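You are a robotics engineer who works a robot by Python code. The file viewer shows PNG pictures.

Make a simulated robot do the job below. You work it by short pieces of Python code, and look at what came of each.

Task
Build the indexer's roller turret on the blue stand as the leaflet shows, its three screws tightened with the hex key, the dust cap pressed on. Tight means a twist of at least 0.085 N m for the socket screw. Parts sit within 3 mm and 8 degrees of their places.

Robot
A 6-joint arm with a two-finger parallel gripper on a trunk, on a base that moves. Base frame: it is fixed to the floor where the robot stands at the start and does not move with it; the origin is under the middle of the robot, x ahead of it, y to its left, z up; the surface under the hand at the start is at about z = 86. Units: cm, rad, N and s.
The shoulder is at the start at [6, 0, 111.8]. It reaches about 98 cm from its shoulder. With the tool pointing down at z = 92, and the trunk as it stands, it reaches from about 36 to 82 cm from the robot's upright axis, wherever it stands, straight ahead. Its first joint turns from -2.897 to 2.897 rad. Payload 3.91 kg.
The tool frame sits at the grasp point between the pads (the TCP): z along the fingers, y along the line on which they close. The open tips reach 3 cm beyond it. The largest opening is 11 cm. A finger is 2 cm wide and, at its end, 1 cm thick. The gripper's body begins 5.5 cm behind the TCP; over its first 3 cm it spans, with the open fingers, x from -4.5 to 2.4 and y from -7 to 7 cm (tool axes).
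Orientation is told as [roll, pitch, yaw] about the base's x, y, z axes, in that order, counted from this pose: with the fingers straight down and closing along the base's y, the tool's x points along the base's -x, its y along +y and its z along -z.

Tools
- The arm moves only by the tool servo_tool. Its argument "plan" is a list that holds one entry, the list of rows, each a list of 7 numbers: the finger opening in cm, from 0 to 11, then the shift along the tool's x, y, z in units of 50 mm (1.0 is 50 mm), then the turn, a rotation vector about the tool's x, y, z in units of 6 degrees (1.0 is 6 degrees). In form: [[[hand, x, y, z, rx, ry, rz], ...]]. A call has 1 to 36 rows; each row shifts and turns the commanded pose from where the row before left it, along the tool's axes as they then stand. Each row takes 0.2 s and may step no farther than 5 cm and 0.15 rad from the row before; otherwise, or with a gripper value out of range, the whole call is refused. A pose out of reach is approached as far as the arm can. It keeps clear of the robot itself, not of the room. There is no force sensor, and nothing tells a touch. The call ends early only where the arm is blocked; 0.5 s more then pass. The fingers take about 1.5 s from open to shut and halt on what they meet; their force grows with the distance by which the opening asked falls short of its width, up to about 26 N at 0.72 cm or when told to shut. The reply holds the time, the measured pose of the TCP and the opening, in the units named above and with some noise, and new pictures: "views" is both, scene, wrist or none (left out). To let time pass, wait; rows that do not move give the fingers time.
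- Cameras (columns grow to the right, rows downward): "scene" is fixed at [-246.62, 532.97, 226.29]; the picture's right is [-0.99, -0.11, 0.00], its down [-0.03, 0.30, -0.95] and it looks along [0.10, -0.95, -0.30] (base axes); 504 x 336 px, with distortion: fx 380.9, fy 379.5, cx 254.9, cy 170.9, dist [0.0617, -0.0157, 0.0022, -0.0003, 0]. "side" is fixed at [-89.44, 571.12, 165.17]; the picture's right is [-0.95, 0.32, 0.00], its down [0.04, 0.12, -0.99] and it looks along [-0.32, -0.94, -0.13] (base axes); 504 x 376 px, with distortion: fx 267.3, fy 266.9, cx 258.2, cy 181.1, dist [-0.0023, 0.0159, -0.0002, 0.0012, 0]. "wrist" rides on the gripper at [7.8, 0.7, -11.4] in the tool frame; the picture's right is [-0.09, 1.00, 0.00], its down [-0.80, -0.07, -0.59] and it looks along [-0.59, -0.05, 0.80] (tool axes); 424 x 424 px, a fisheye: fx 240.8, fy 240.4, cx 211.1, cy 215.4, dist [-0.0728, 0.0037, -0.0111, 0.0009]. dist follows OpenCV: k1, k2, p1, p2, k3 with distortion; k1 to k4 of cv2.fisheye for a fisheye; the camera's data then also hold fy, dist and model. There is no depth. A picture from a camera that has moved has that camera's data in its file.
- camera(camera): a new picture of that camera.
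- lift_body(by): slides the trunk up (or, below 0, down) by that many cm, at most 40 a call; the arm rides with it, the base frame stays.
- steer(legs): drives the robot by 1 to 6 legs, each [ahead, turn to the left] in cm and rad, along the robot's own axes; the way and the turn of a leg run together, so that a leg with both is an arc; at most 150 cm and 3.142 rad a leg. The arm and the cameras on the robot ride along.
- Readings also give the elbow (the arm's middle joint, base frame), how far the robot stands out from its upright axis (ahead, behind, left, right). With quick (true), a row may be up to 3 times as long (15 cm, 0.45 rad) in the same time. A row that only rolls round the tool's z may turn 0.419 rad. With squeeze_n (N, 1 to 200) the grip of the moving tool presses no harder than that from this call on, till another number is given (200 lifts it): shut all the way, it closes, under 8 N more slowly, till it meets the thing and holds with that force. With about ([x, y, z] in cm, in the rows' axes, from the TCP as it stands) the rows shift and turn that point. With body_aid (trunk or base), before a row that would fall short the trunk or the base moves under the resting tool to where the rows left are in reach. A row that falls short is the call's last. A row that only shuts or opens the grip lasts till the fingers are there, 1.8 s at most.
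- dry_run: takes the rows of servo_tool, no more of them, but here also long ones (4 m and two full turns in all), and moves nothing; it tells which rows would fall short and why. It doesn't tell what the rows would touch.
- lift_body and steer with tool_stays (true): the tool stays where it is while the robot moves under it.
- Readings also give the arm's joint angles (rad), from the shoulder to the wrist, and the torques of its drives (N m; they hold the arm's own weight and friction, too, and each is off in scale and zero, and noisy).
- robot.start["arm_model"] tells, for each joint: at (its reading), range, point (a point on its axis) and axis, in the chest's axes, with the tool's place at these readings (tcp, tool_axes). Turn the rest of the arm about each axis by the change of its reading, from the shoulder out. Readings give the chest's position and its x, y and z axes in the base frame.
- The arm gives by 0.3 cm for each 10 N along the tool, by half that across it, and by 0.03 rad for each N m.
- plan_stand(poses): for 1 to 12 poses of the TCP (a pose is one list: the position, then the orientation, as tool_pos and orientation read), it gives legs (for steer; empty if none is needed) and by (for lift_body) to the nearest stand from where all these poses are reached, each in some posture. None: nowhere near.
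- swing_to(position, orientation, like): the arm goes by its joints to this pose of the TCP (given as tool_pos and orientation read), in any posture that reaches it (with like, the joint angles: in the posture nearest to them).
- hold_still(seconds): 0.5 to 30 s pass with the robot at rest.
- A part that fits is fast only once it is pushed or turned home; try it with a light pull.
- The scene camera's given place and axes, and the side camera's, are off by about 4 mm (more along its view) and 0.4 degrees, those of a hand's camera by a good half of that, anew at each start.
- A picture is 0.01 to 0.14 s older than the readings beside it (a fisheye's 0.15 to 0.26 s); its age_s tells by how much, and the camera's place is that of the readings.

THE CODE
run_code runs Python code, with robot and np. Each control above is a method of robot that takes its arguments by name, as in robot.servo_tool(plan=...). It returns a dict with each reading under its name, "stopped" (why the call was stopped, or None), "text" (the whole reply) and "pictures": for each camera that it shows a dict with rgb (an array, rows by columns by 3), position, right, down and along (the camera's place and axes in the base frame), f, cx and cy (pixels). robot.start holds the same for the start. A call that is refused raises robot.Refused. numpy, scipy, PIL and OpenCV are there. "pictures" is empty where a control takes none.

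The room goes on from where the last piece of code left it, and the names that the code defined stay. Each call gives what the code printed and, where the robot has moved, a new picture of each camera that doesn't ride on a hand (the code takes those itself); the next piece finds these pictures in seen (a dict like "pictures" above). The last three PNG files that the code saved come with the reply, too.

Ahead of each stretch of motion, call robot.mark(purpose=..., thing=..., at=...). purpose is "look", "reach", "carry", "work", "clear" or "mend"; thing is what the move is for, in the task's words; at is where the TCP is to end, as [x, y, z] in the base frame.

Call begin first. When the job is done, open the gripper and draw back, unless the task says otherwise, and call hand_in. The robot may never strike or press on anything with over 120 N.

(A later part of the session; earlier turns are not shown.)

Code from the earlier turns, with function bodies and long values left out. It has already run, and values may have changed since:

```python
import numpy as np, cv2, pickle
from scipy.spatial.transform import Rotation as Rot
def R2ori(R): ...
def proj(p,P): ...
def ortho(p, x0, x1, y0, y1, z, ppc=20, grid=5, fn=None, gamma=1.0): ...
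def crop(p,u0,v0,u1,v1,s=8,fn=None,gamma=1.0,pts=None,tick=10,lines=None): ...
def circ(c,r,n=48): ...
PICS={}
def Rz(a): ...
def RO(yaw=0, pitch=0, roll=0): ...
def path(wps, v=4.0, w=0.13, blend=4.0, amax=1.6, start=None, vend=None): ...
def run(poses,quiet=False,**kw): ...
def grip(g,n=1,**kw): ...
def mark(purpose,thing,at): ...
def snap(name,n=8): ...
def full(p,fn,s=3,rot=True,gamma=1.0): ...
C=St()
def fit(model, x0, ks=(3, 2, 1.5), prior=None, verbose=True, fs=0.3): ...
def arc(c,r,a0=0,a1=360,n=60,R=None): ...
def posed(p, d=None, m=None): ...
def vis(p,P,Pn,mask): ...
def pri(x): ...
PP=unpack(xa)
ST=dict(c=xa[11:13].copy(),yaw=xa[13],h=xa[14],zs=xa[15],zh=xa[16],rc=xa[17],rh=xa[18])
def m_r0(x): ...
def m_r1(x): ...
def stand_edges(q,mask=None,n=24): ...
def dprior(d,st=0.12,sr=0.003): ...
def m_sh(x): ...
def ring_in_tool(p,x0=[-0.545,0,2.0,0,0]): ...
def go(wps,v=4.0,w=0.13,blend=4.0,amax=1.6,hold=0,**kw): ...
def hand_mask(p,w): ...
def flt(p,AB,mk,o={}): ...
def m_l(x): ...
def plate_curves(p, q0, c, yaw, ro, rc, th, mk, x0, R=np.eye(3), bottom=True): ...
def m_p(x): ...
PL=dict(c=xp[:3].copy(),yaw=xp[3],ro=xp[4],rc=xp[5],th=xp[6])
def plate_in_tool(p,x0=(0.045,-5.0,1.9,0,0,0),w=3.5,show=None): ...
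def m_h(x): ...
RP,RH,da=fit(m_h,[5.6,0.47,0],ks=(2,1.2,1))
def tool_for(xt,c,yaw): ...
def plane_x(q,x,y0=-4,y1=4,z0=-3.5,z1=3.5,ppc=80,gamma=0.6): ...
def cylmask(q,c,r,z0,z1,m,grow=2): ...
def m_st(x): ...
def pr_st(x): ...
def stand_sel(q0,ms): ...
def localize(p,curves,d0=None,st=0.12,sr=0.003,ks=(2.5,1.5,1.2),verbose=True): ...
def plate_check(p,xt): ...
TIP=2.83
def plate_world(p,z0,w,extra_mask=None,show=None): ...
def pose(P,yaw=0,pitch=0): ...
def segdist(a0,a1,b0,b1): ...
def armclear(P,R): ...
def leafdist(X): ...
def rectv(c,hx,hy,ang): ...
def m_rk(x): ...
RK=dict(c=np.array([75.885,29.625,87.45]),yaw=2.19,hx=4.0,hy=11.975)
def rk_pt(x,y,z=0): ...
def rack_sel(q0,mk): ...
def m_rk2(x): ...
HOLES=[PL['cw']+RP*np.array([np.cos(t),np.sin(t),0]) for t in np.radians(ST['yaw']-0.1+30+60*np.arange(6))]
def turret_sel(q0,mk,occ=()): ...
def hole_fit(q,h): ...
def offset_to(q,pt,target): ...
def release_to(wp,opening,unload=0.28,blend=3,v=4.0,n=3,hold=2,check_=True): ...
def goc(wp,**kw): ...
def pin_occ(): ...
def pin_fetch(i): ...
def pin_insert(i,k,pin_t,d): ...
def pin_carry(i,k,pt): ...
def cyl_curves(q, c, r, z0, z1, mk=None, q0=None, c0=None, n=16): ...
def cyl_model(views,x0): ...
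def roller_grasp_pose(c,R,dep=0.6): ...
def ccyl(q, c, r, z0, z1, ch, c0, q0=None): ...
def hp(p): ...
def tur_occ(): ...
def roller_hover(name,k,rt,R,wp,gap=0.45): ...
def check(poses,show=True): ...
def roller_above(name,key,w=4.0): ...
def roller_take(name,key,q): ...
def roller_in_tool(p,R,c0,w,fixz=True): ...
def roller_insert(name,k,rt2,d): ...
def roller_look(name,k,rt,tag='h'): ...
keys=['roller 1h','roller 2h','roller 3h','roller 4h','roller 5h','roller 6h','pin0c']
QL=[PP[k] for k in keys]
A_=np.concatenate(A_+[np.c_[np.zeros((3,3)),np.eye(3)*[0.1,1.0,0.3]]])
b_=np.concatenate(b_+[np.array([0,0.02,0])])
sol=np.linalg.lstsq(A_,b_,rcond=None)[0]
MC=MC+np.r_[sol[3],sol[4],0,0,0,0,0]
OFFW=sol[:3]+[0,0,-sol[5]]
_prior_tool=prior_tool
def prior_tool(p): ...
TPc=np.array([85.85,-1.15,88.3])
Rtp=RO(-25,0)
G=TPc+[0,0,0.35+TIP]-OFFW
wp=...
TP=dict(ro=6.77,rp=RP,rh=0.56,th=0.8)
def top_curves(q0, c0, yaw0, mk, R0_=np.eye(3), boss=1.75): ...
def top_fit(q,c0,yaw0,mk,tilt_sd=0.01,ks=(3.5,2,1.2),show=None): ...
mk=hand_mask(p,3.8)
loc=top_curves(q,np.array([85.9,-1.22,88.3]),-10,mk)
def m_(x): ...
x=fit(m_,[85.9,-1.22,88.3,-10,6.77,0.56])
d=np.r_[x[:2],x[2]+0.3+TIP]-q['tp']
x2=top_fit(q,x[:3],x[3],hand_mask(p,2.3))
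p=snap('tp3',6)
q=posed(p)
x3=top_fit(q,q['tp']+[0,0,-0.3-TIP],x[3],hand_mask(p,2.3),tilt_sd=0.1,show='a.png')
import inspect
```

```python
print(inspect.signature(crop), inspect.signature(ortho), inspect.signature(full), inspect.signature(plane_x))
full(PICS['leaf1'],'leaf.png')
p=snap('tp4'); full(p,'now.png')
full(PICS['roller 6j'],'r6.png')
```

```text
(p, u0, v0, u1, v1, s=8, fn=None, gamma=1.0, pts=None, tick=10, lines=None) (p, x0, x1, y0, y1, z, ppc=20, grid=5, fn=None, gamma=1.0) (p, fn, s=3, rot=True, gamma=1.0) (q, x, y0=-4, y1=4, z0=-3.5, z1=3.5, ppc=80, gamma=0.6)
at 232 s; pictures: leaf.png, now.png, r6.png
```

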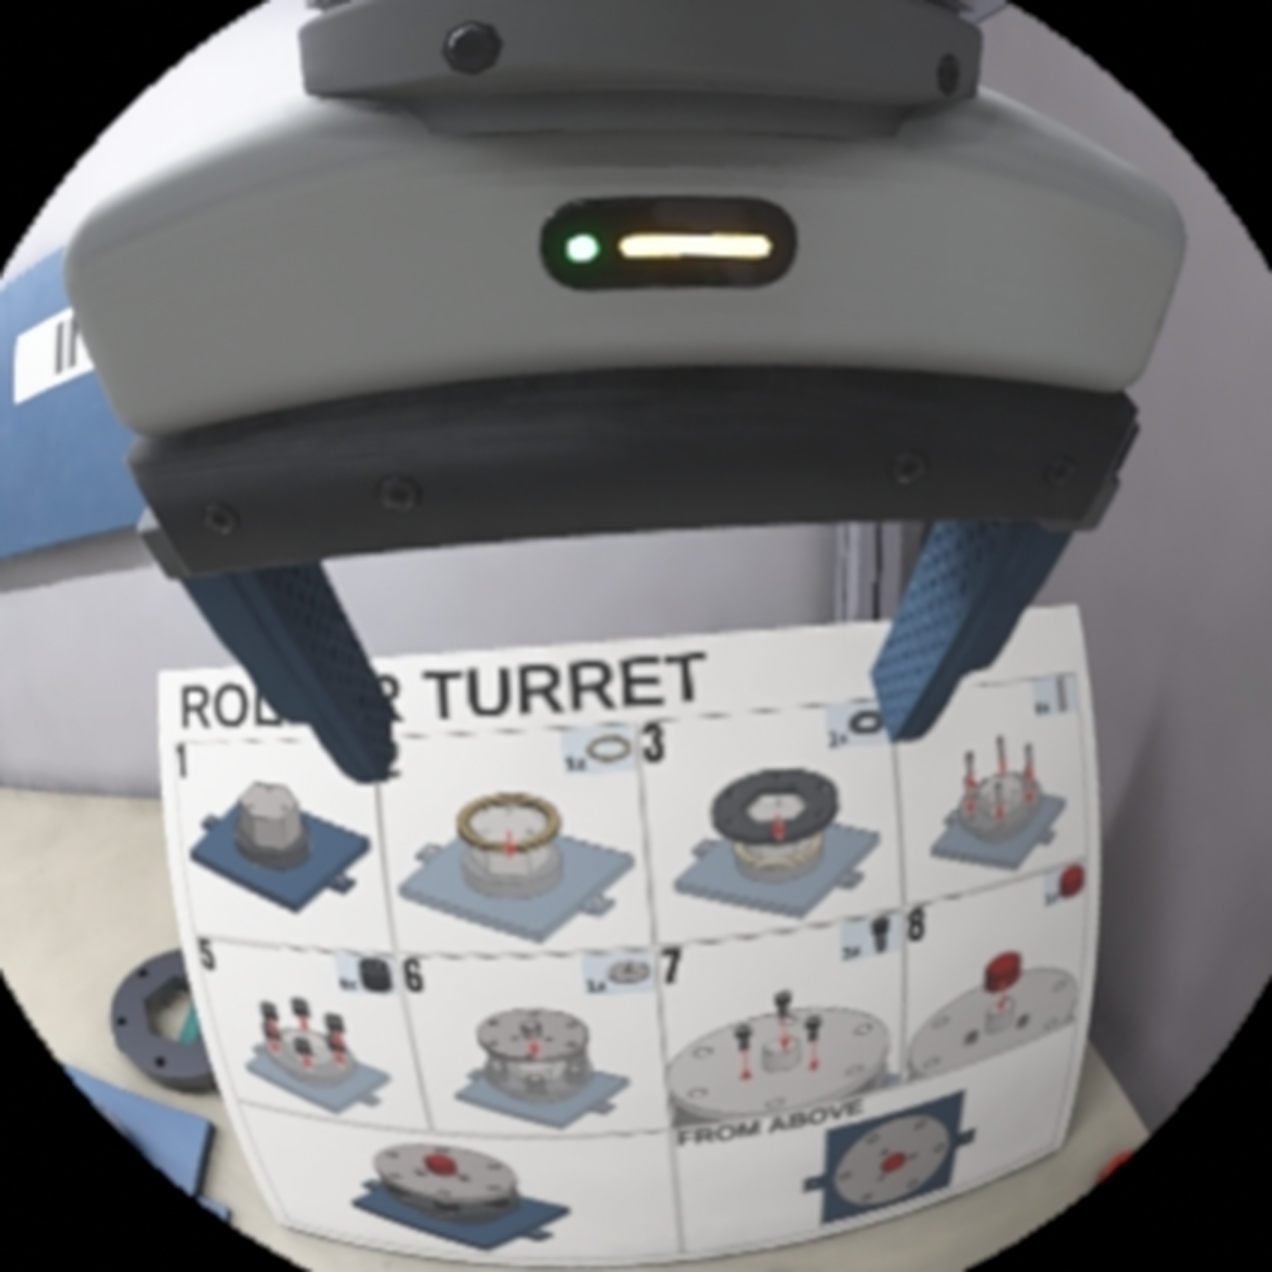

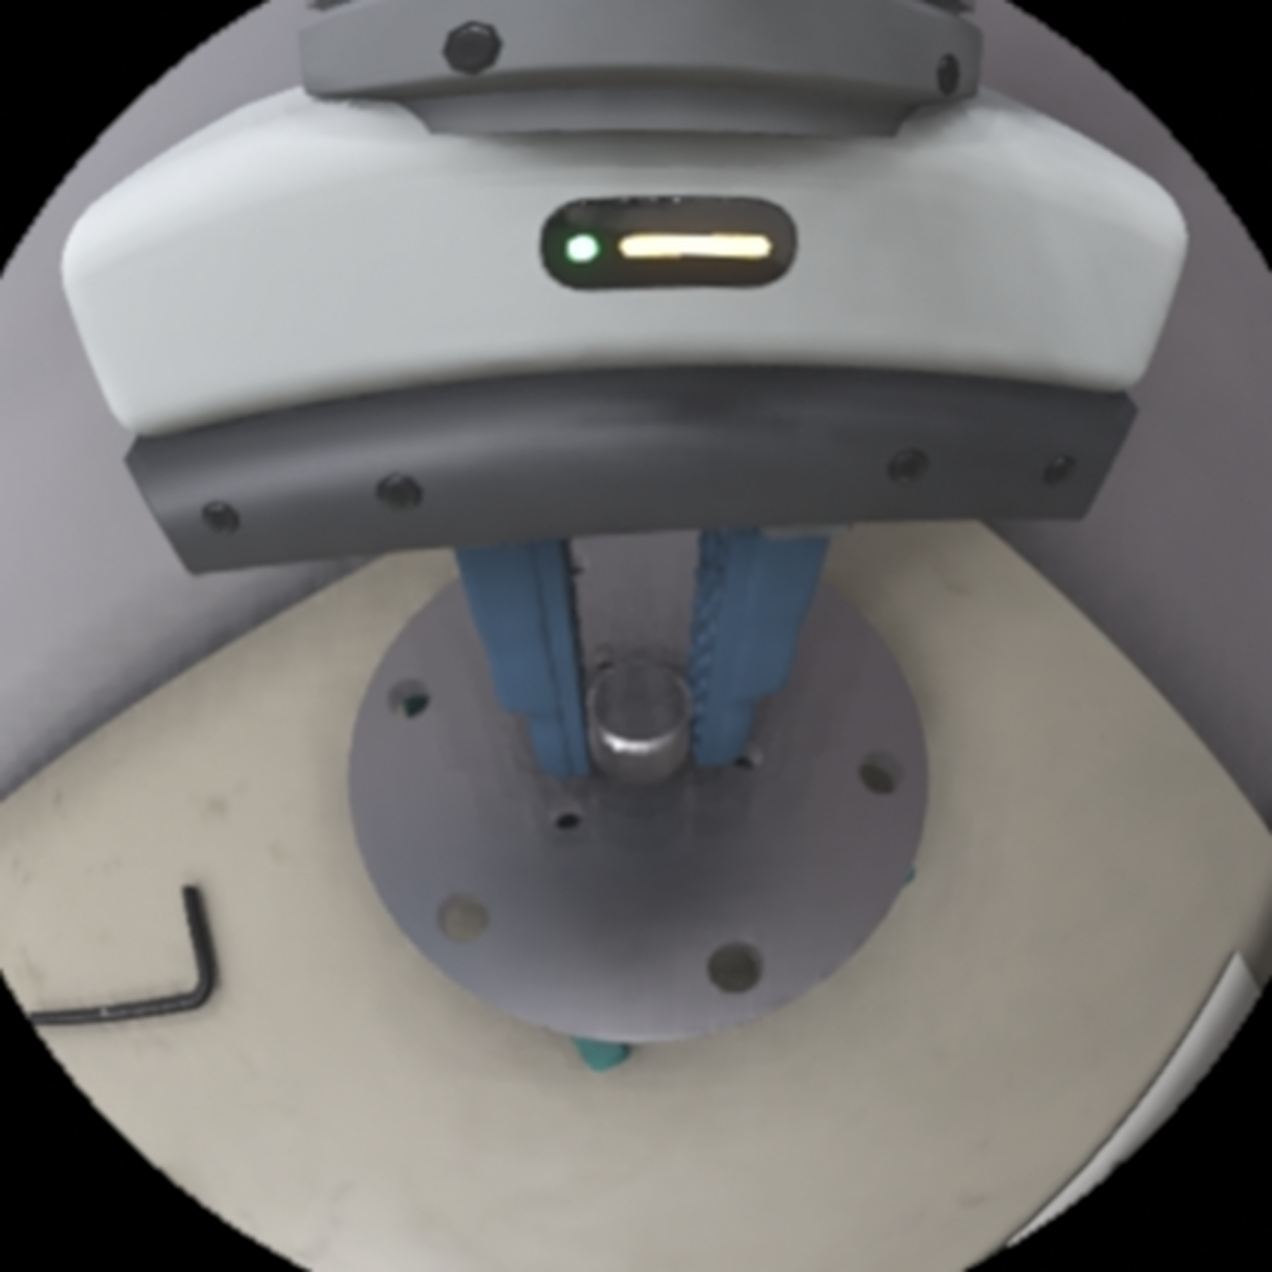

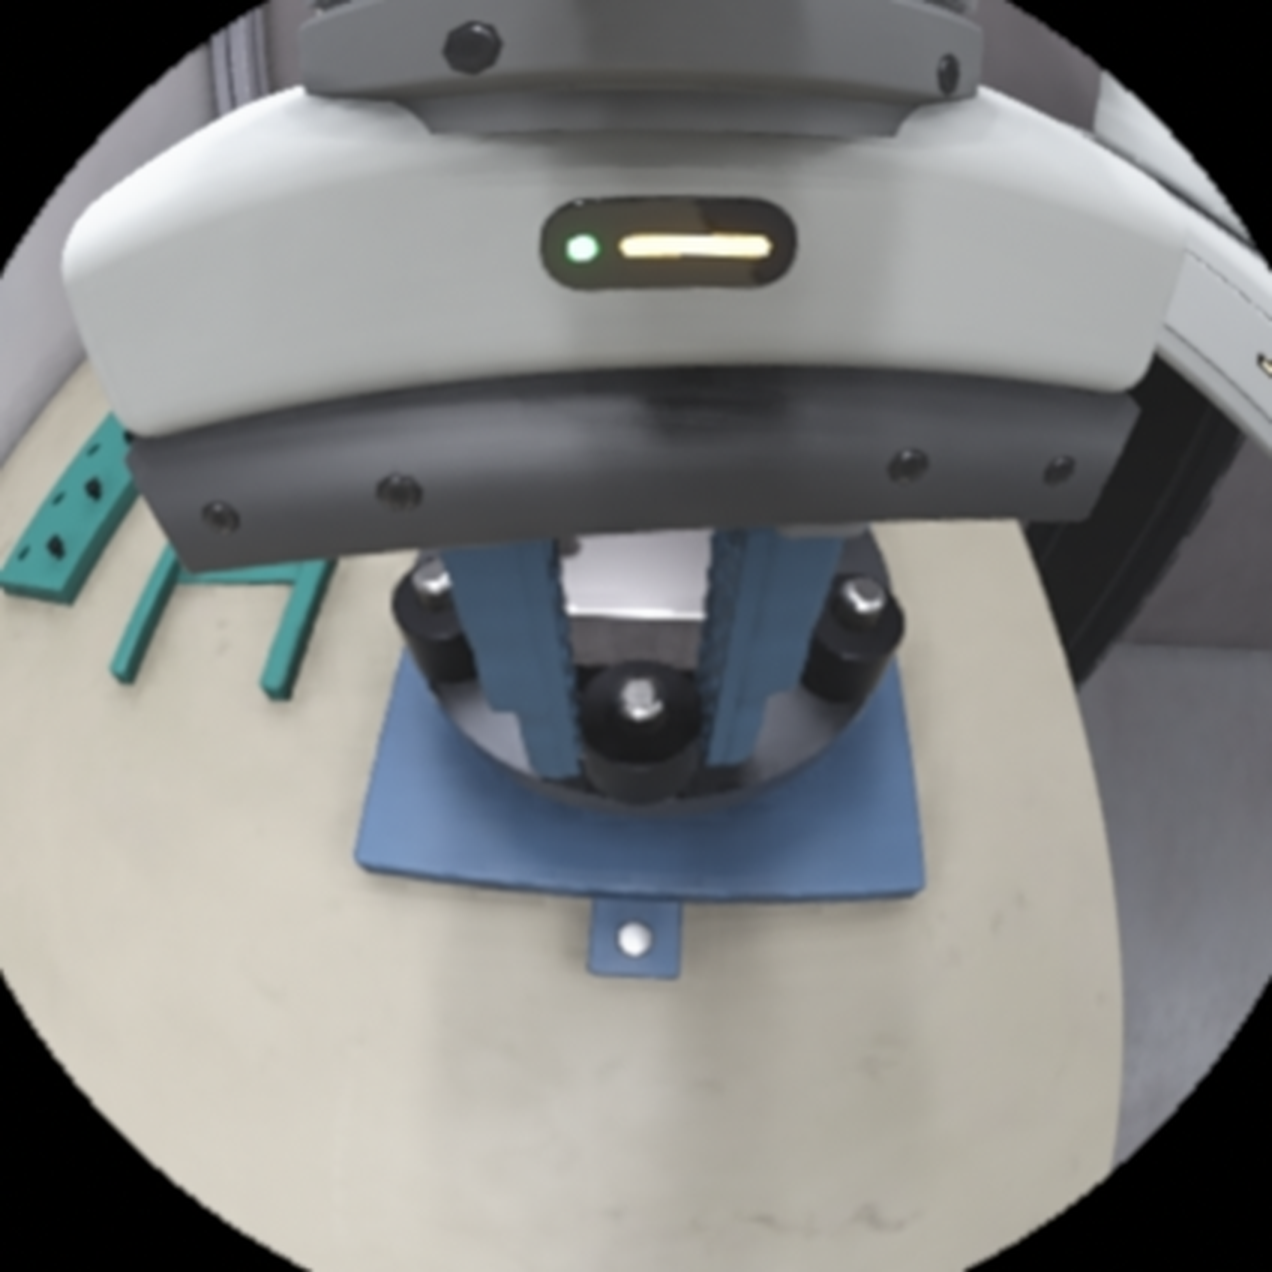

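```python
ptool=np.array([-0.033,0.005,3.08])
Rt=RO(21.3,0)
tgt=np.r_[PL['cw'][:2],94.55+0.8]-Rt@ptool-OFFW
print(tgt)
wp=[((85.3,-0.5,96.0),RO(-24,0),0),((80,24,98.5),RO(-5,0),0),((74,41.0,99.3),RO(8,0),0),((54,40.6,99.3),RO(19,0),0),(tgt+[1.5,0.1,0.5],Rt,0),(tgt,Rt,0)]
ps=path(wp,v=3.2,blend=6,amax=0.7)
print(len(ps)); check(ps)
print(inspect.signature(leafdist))
# plate clearance to the leaflet
mn=99
for P,R,g in ps:
    pts=circ(np.array(P)+[0,0,-3.5],6.8)
    mn=min(mn,np.min(leafdist(pts)))
print(mn)
print(np.array([p[0] for p in ps]).round(1))
```

```text
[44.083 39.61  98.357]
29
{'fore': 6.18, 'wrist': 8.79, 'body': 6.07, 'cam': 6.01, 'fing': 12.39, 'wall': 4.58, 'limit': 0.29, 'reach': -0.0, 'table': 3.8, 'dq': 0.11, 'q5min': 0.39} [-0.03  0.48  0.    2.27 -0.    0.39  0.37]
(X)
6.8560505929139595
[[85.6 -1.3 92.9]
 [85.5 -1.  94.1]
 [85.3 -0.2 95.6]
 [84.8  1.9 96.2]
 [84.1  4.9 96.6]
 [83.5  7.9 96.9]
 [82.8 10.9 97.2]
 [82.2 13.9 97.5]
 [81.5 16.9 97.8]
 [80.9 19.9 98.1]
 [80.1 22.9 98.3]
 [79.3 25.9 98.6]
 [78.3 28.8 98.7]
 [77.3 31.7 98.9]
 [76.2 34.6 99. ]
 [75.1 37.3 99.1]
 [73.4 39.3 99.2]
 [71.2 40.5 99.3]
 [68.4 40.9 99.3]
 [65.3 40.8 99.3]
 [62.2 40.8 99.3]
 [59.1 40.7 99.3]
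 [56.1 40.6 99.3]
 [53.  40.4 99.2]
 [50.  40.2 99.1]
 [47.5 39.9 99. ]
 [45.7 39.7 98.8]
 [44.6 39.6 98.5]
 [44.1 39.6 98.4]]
at 232 s; pictures: none, as the robot has not moved
```

```python
mark('carry','top plate',[44.08,39.61,96.7])
r=goc(wp,v=3.2,blend=6,amax=0.7,hold=3)
p=snap('tp5'); full(p,'now.png')
```

```text
{'fore': 6.18, 'wrist': 8.79, 'body': 6.07, 'cam': 6.01, 'fing': 12.39, 'wall': 4.58, 'limit': 0.29, 'reach': -0.0, 'table': 3.8, 'dq': 0.11, 'q5min': 0.39} [-0.03  0.48  0.    2.27 -0.    0.39  0.37]
t 238.9 pos [44.03 39.93 98.5 ] err [-0.053  0.32   0.143] rot err [-0.     0.003 -0.004] ori [ 0.1  0.2 21.1] w 2.11 stopped None
   q [-0.033, 0.482, 0.0, 2.267, 0.005, 0.396, 0.37] tau [-1.1, -16.77, 0.65, -7.3, 0.0, 0.17, -0.13]
at 239 s; pictures: scene, side, now.png
```

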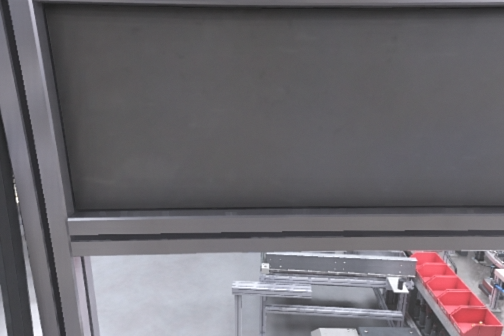

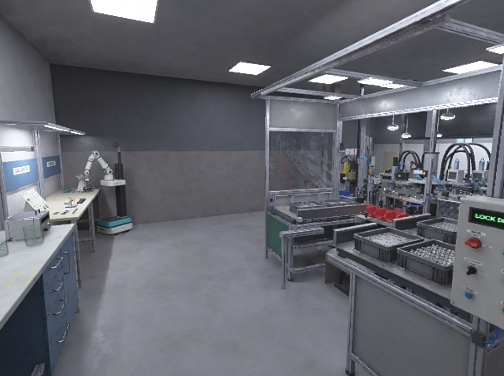

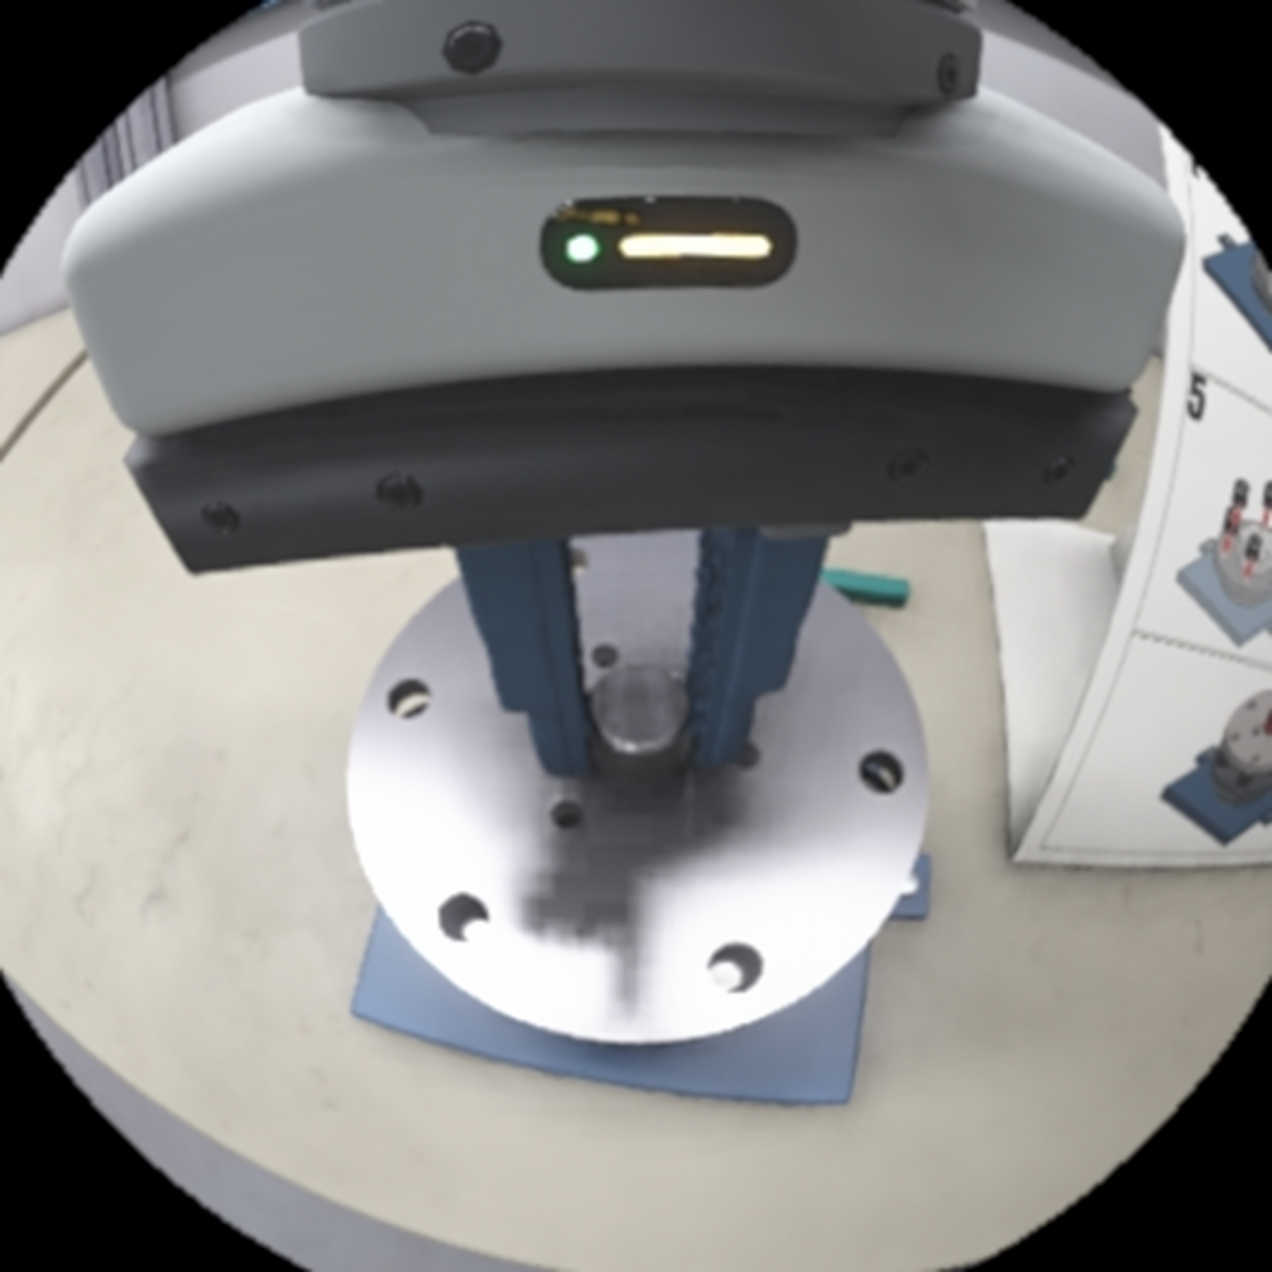

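```python
def top_check(p,show='a.png',extra=True):
    q0=posed(p); mk=hand_mask(p,2.15)
    c0=q0['tp']+q0['tR']@ptool
    yaw0=np.degrees(R2ori(q0['tR'])[2])+14.95
    ms=cylmask(q0,c0,6.8,c0[2]-0.9,c0[2],mk); ms=cylmask(q0,ST['c'],6.8,89.9,92.9,ms)
    cur=stand_sel(q0,ms)
    q=localize(p,cur)
    c0=q['tp']+q['tR']@ptool
    x=top_fit(q,c0,yaw0,mk,tilt_sd=0.02)
    print('tool',q['tp'].round(3),'tool-cmd',(q['tp']-C.p).round(3),'ori',np.degrees(R2ori(q['tR'])).round(2))
    print('plate',x[:4].round(3),'tilt',np.degrees(x[4:]).round(2),'in tool',(q['tR'].T@(x[:3]-q['tp'])).round(3))
    R=Rot.from_rotvec([x[4],x[5],0]).as_matrix()@Rz(np.radians(x[3]))
    pts=[c[0] for c in cur]+[circ([h[0],h[1],93.73],0.3) for h in HOLES]
    crop(q,85,30,335,260,5,show,pts=np.concatenate(pts),gamma=1.0)
    return q,x
q5_,x5_=top_check(PICS['tp5'])
```

```text
fit [ 0.023 -0.058 -0.018 -0.001 -0.    -0.001] med|r| 0.054 n 53 sd [0.033 0.044 0.028 0.003 0.003 0.001]
fit [44.242 39.732 95.394 36.163 -0.002  0.017] med|r| 0.165 n 122 sd [0.005 0.006 0.01  0.082 0.003 0.005]
tool [44.239 39.728 98.46 ] tool-cmd [0.156 0.119 0.103] ori [ 0.    0.12 21.13]
plate [44.242 39.732 95.394 36.163] tilt [-0.13  0.97] in tool [-0.011  0.003  3.066]
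at 239 s; pictures: a.png
```

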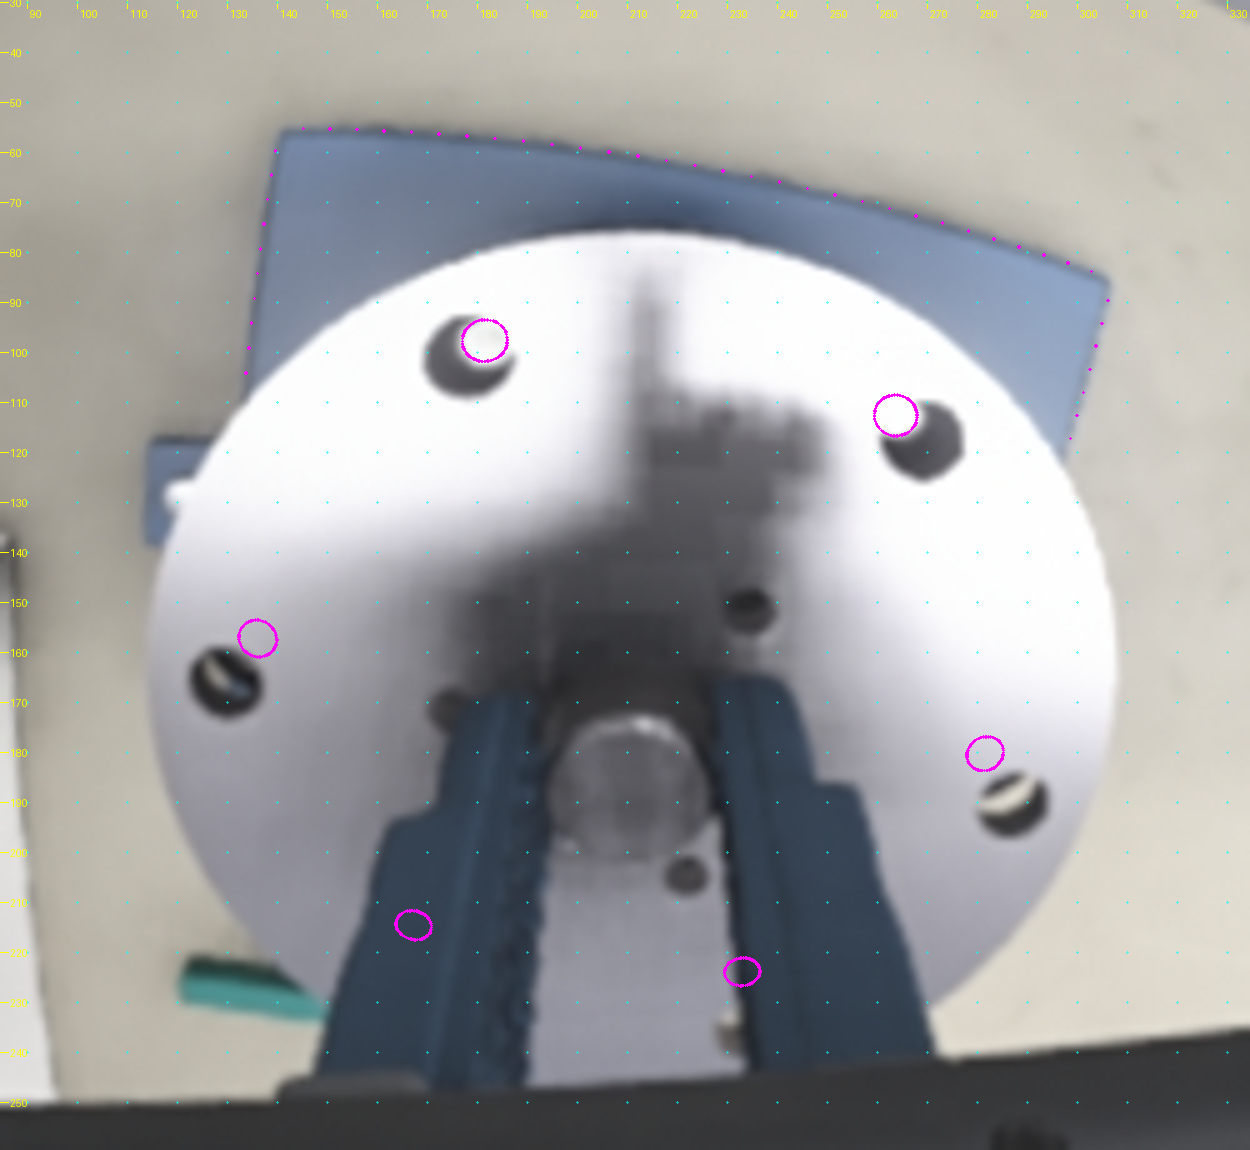

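```python
mark('carry','top plate',[44.13,39.62,96.62])
P=C.p+[0.05,0.012,0]
Rt=RO(21.25,0)
ps=[(np.r_[P[:2],z],Rt,0) for z in (98.05,97.7,97.42,97.18,96.96,96.78,96.66,96.62,96.62,96.62)]
r=run(ps)
p=snap('tp6'); q6_,x6_=top_check(p)
```

```text
t 241.0 pos [44.01 39.91 96.89] err [-0.123  0.288  0.27 ] rot err [-0.     0.003 -0.003] ori [ 0.1  0.2 21.1] w 2.11 stopped None
   q [-0.033, 0.522, 0.0, 2.265, 0.002, 0.356, 0.374] tau [-1.23, -13.67, 0.71, -5.57, -0.1, 0.34, 0.07]
fit [ 0.001 -0.067  0.083 -0.     0.    -0.001] med|r| 0.061 n 55 sd [0.029 0.04  0.026 0.003 0.003 0.001]
fit [44.251 39.755 93.828 36.142 -0.002  0.01 ] med|r| 0.176 n 120 sd [0.005 0.007 0.01  0.08  0.003 0.004]
tool [44.239 39.749 96.883] tool-cmd [0.106 0.127 0.263] ori [ 0.02  0.14 21.11]
plate [44.251 39.755 93.828 36.142] tilt [-0.13  0.56] in tool [-0.02   0.001  3.055]
at 241 s; pictures: scene, side, a.png
```

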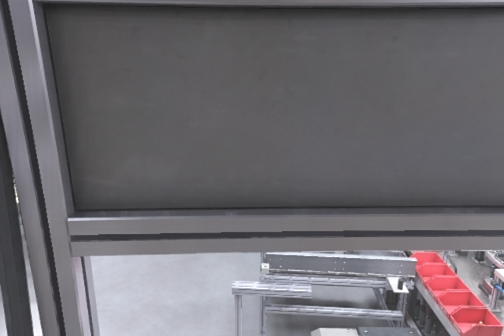

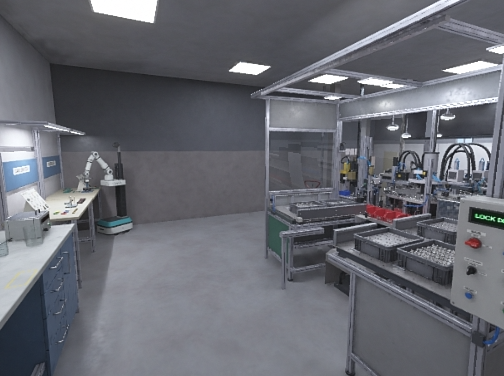

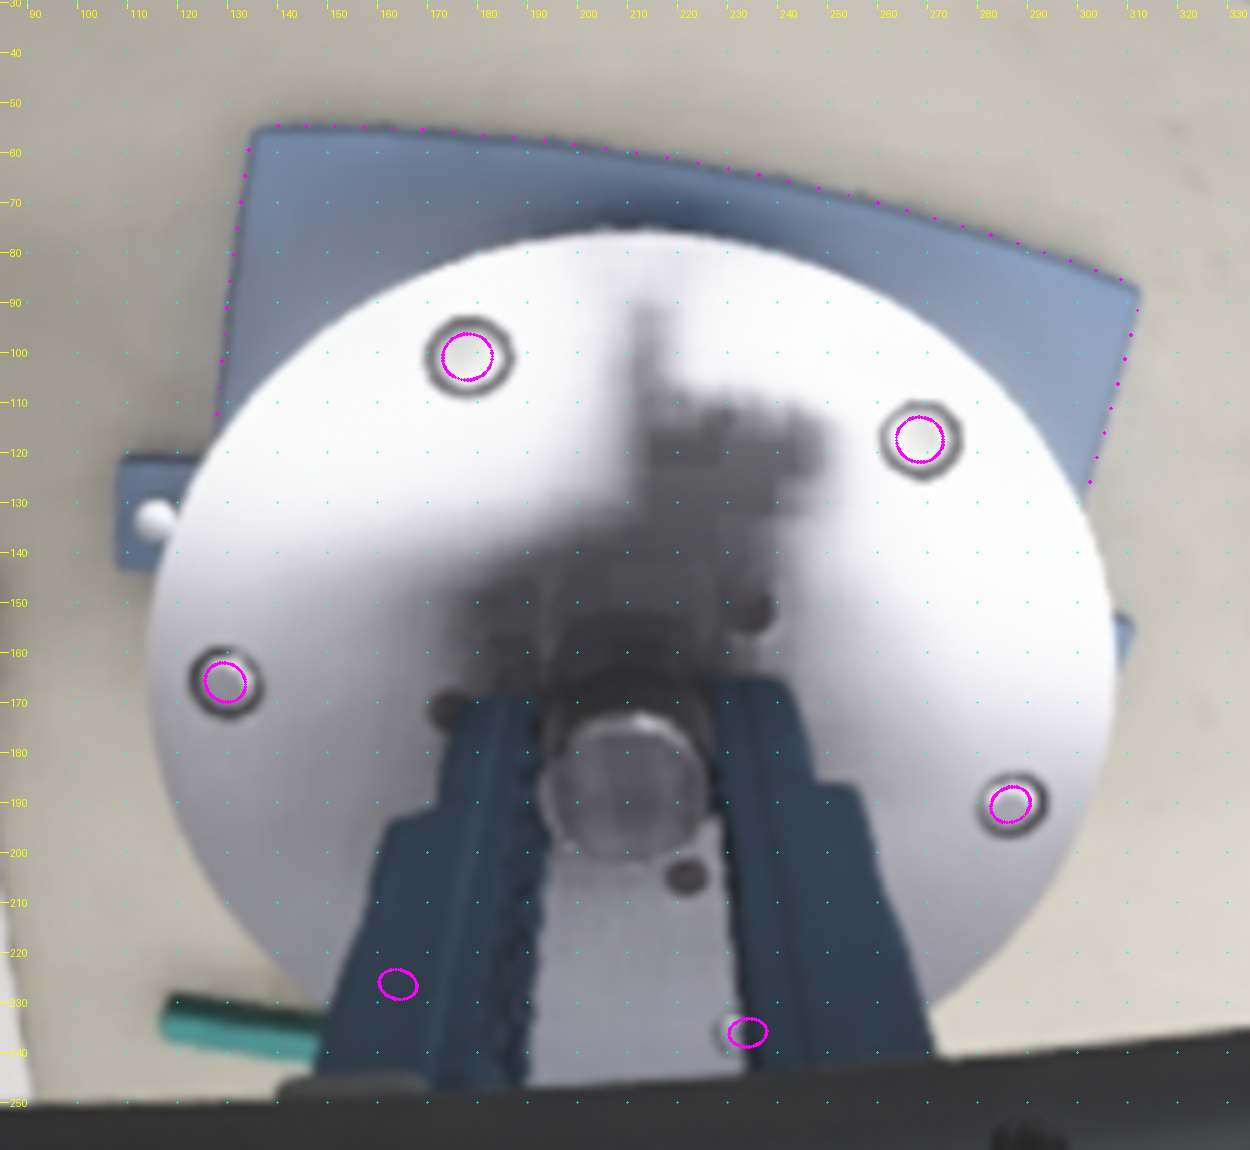

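```python
TP['c']=np.array([44.26,39.755,93.83]); TP['yaw']=36.14
SCR=[np.array(rk_pt(-2.2,y)) for y in (10,6,2)]
print(SCR)
s=SCR[0]; Rs=RO(25,0)
hov=np.r_[s[:2],92.9]-OFFW
wp=[(C.p+[0,0,2.9],C.R,3.0),((54,40.0,100.0),RO(22,0),2.8),((68,39.7,97.0),Rs,2.6),(hov,Rs,2.6)]
ps=path(wp,v=4.0,blend=2.5,start=(C.p+[0,0,0.15],C.R,3.0)); check(ps); print(np.array([p[0] for p in ps]).round(1))
```

```text
[array([73.31 , 39.534, 87.45 ]), array([73.464, 35.537, 87.45 ]), array([73.617, 31.54 , 87.45 ])]
{'fore': 7.89, 'wrist': 7.98, 'body': 5.18, 'cam': 6.93, 'fing': 10.45, 'wall': 13.61, 'limit': 0.3, 'reach': -0.0, 'table': 3.77, 'dq': 0.12, 'q5min': 0.38} [ 0.28  0.98  0.    1.39  0.    0.77 -0.01]
[[44.1 39.6 97.8]
 [45.  39.7 99.5]
 [48.7 39.8 99.7]
 [52.5 39.9 99.9]
 [56.3 40.  99.5]
 [60.1 39.9 98.7]
 [63.8 39.8 97.9]
 [67.5 39.7 96.9]
 [70.5 39.6 94.9]
 [72.4 39.5 93.4]
 [73.1 39.4 92.8]]
at 241 s; pictures: none, as the robot has not moved
```

```python
mark('reach','socket screw 1',hov)
wp=[(C.p+[0,0,3.3],C.R,3.2),((54,40.0,100.2),RO(22,0),2.8),((68,39.7,97.0),Rs,2.6),(hov,Rs,2.6)]
r=release_to(wp,3.2,unload=0.1,blend=2.2,hold=2)
p=snap('sc1a'); q=posed(p); crop(q,120,60,300,240,7,'a.png',gamma=0.6,pts=np.concatenate([circ([s_[0],s_[1],88.05],0.48) for s_ in SCR])); full(p,'now.png')
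```

```text
{'fore': 7.89, 'wrist': 7.97, 'body': 5.16, 'cam': 6.94, 'fing': 10.44, 'wall': 13.61, 'limit': 0.3, 'reach': -0.0, 'table': 3.77, 'dq': 0.13, 'q5min': 0.37} [ 0.28  0.98  0.    1.39  0.    0.77 -0.01]
t 244.6 pos [73.09 39.54 92.87] err [-0.042  0.115  0.043] rot err [ 0.001  0.    -0.   ] ori [ 0.1  0.  25. ] w 2.58 stopped None
   q [0.281, 0.977, 0.0, 1.391, 0.0, 0.775, -0.007] tau [-0.7, -21.82, 0.38, -8.27, 0.0, 0.07, 0.04]
at 245 s; pictures: scene, side, a.png, now.png
```

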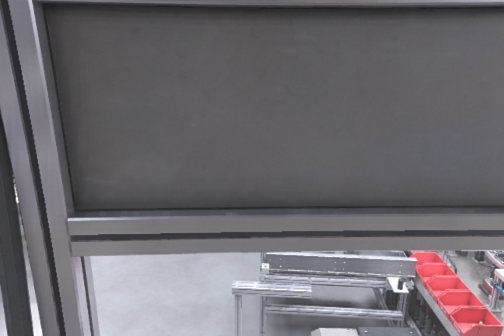

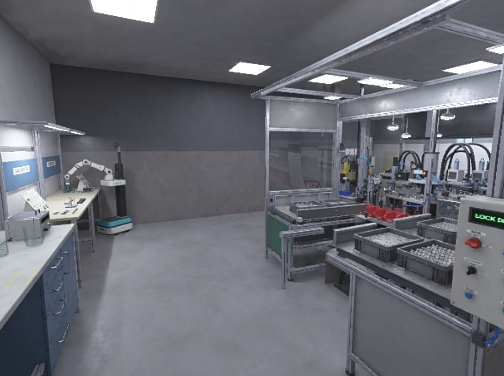

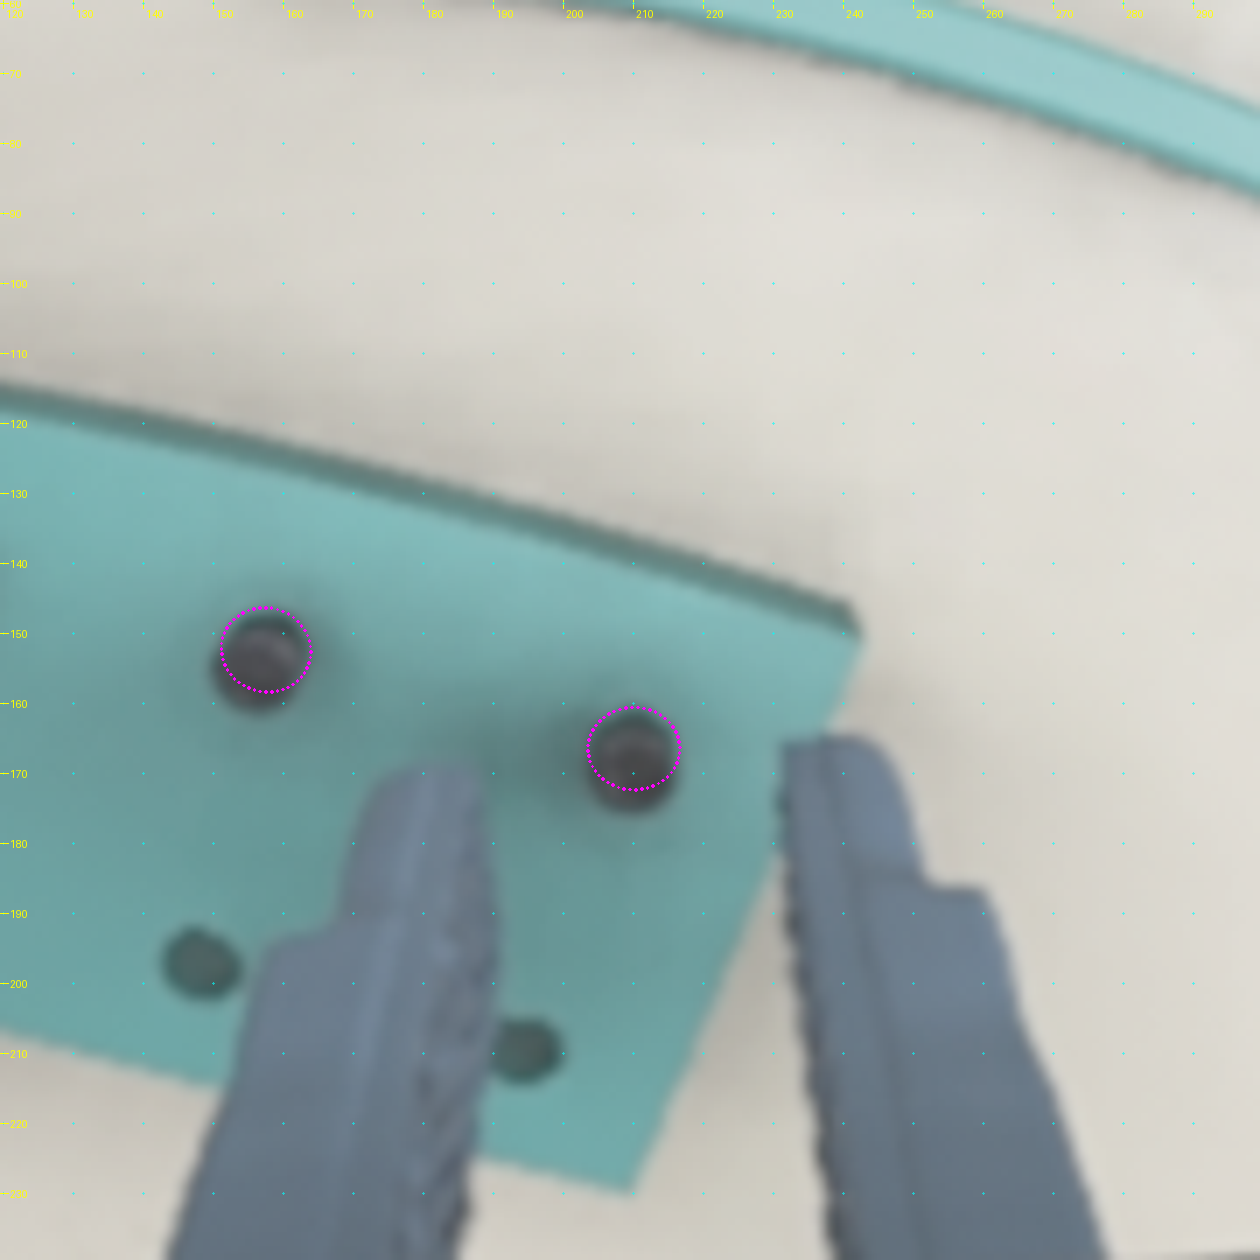

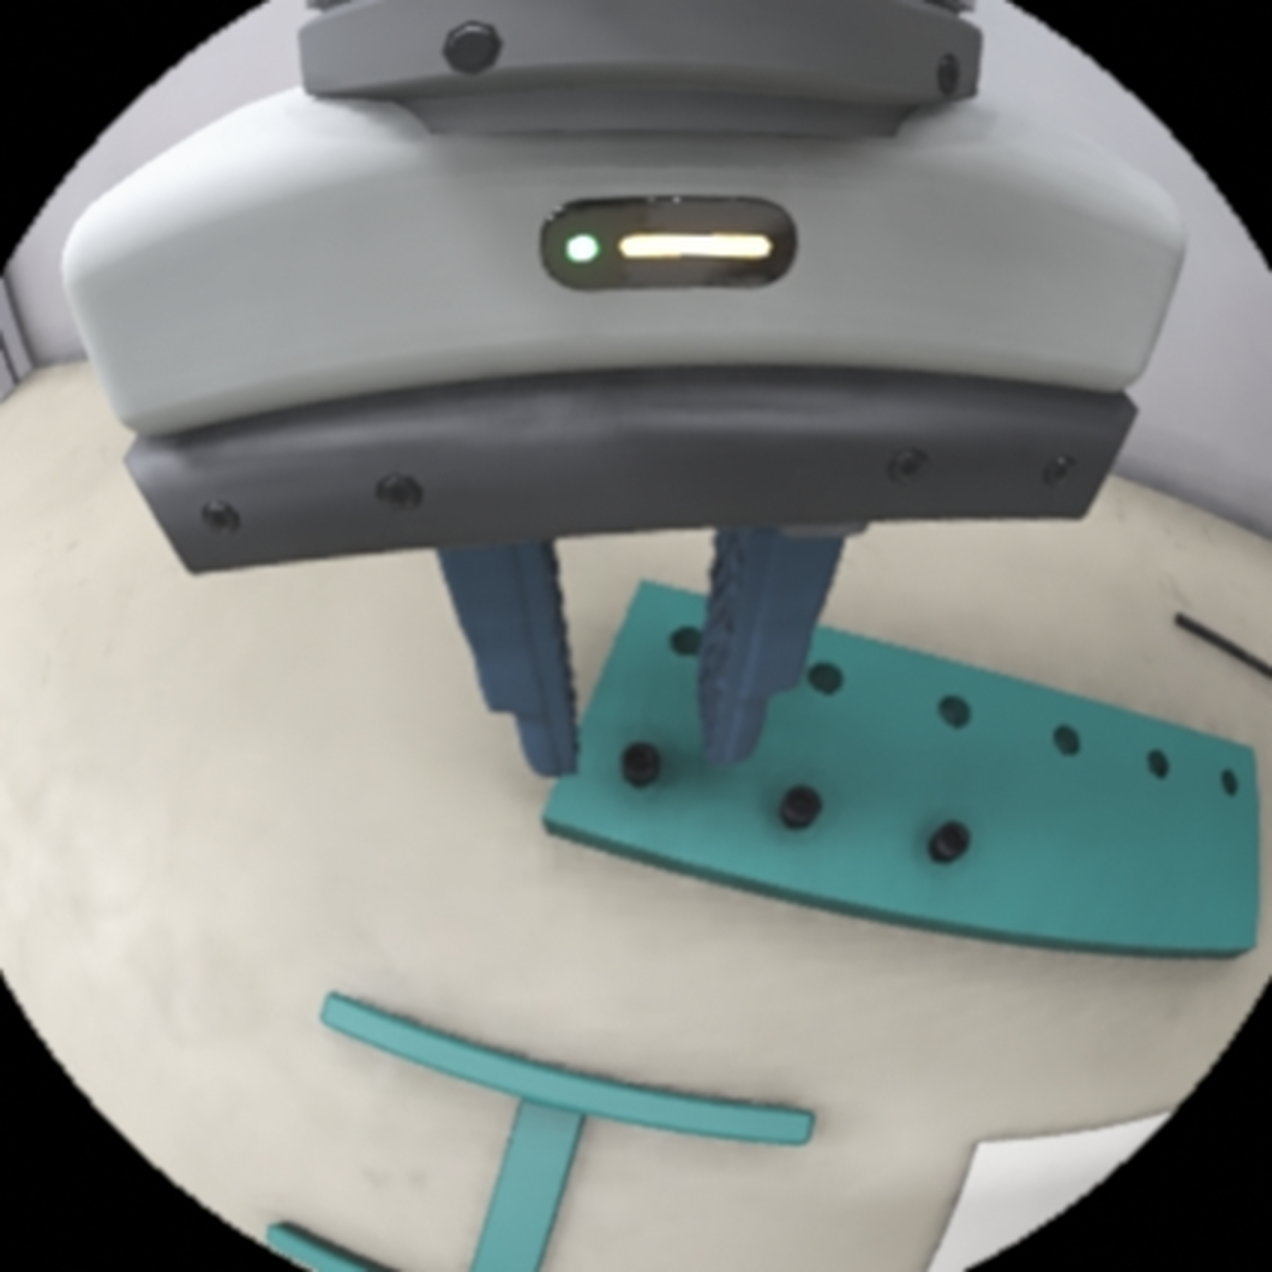

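```python
print(RK)
p=snap('sc1a',24); q0=posed(p); mk=hand_mask(p,2.6)
qs=localize(p,rack_sel(q0,mk)); print(qs['tp']-C.p)
ims=[]
for s_ in SCR:
    uv=proj(qs,np.array([[s_[0],s_[1],88.0]]))[0]
    u,v=int(round(uv[0])),int(round(uv[1]))
    im=qs['rgb'][v-14:v+14,u-14:u+14].astype(float)
    im=np.clip((im/90.),0,1)**0.8*255
    ims.append(cv2.resize(im.astype(np.uint8),None,fx=15,fy=15,interpolation=cv2.INTER_CUBIC))
from PIL import Image
Image.fromarray(np.hstack(ims)).save('a.png')
```

```text
{'c': array([75.893, 29.626, 87.45 ]), 'yaw': np.float64(2.200733899485743), 'hx': np.float64(4.010074460618581), 'hy': np.float64(11.975147017805496)}
fit [-0.085 -0.028 -0.026  0.001 -0.005  0.003] med|r| 0.07 n 87 sd [0.014 0.028 0.047 0.002 0.003 0.001]
[0.022 0.093 0.045]
at 245 s; pictures: a.png
```

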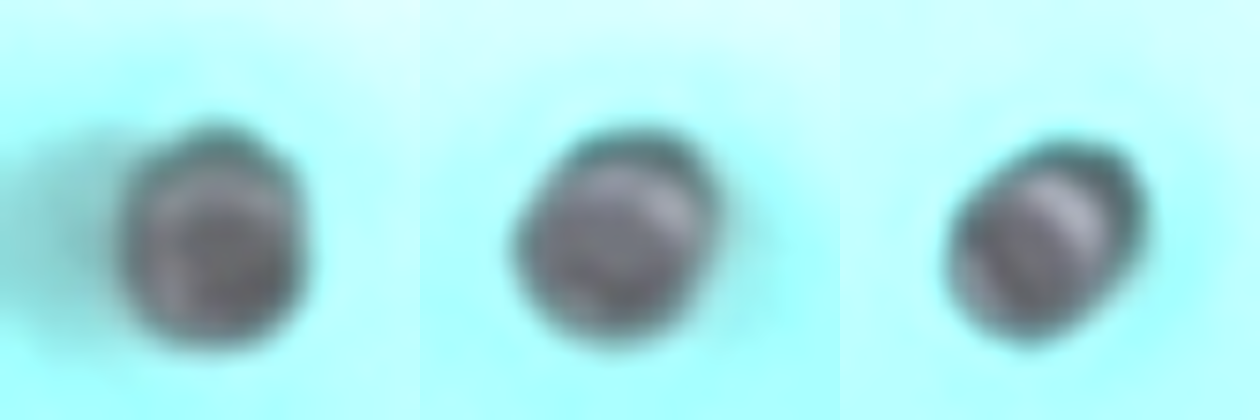

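```python
views=[(qs,mk)]
for nm in ['pin5a','pin4a','pin3a','pin0a']:
    p_=PICS[nm]; q0_=posed(p_); mk_=hand_mask(p_,2.8)
    q_=localize(p_,rack_sel(q0_,mk_),verbose=False); views.append((q_,mk_)); print(nm,q_['tp'].round(2),np.degrees(R2ori(q_['tR'])).round(1))
ims=[]
res=[]
for s_ in SCR:
    x0=np.array([s_[0],s_[1],0.49,87.7,88.35]); m=cyl_model(views,x0); x=fit(m,x0,ks=(3,2,1.5)); res.append(x)
    row=[]
    for q_,mk_ in views:
        uv=proj(q_,np.array([[s_[0],s_[1],88.0]]))[0]; u,v=int(round(uv[0])),int(round(uv[1]))
        u=np.clip(u,14,409); v=np.clip(v,14,409)
        im=np.clip(q_['rgb'][v-14:v+14,u-14:u+14].astype(float)/170,0,1)**0.6*255
        im=cv2.resize(im.astype(np.uint8),None,fx=10,fy=10,interpolation=cv2.INTER_CUBIC)
        for z in x[3:5]:
            for a_ in proj(q_,circ([x[0],x[1],z],x[2])[::4]): cv2.circle(im,(int((a_[0]-u+14+.5)*10),int((a_[1]-v+14+.5)*10)),1,(255,0,255),-1)
        row.append(im)
    ims.append(np.hstack(row))
Image.fromarray(np.vstack(ims)).save('a.png')
```

```text
pin5a [78.53 19.79 91.24] [-0. -0.  6.]
pin4a [78.41 23.77 91.34] [-0.1 -0.1  6. ]
pin3a [78.27 27.73 91.2 ] [-0.  -0.1  6. ]
pin0a [77.56 39.79 91.28] [ 0. -0.  6.]
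fit [73.352 39.52   0.454 87.719 88.488] med|r| 0.177 n 175 sd [0.004 0.005 0.004 0.021 0.014]
fit [73.496 35.508  0.463 87.904 88.513] med|r| 0.184 n 220 sd [0.004 0.004 0.004 0.023 0.012]
fit [73.651 31.52   0.461 87.885 88.537] med|r| 0.217 n 220 sd [0.004 0.004 0.004 0.02  0.012]
at 245 s; pictures: a.png
```

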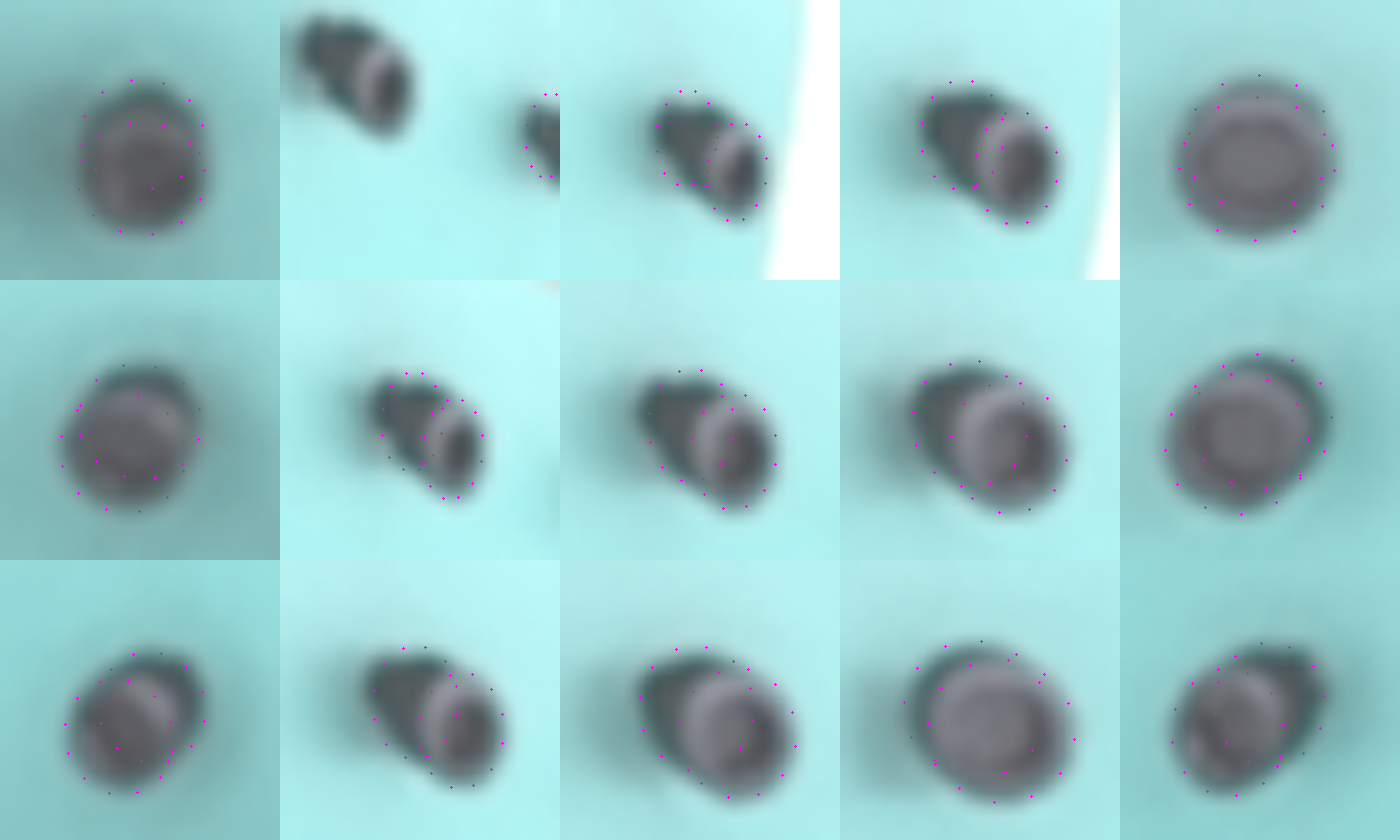

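```python
SCR=[np.array([x[0],x[1],88.5]) for x in res]
d=offset_to(qs,np.array([0.15,0,2.83-0.65]),SCR[0]); print(d)
P=C.p+d
mark('reach','socket screw 1',P)
r=go([(P+[0,0,0.7],Rs,1.9),(P,Rs,1.6)],v=1.2,blend=0.5,amax=0.6,hold=1)
r=grip(0,1)
p=snap('sc1b'); q=posed(p); crop(q,170,140,250,220,12,'a.png',gamma=0.55)
```

```text
[ 0.322  0.065 -2.191]
t 245.8 pos [73.39 39.69 90.81] err [-0.065  0.2    0.174] rot err [ 0.001  0.    -0.   ] ori [ 0.1  0.  25. ] w 1.57 stopped None
   q [0.283, 1.023, 0.0, 1.363, 0.0, 0.756, -0.009] tau [-0.83, -22.43, 0.47, -7.72, 0.02, 0.18, -0.07]
t 247.1 pos [73.4  39.7  90.78] err [-0.055  0.21   0.144] rot err [ 0.001  0.    -0.   ] ori [ 0.1  0.  25. ] w 0.89 stopped None
   q [0.283, 1.025, 0.0, 1.363, 0.0, 0.756, -0.009] tau [-1.01, -21.36, 0.43, -8.76, -0.04, 0.14, -0.06]
at 247 s; pictures: scene, side, a.png
```

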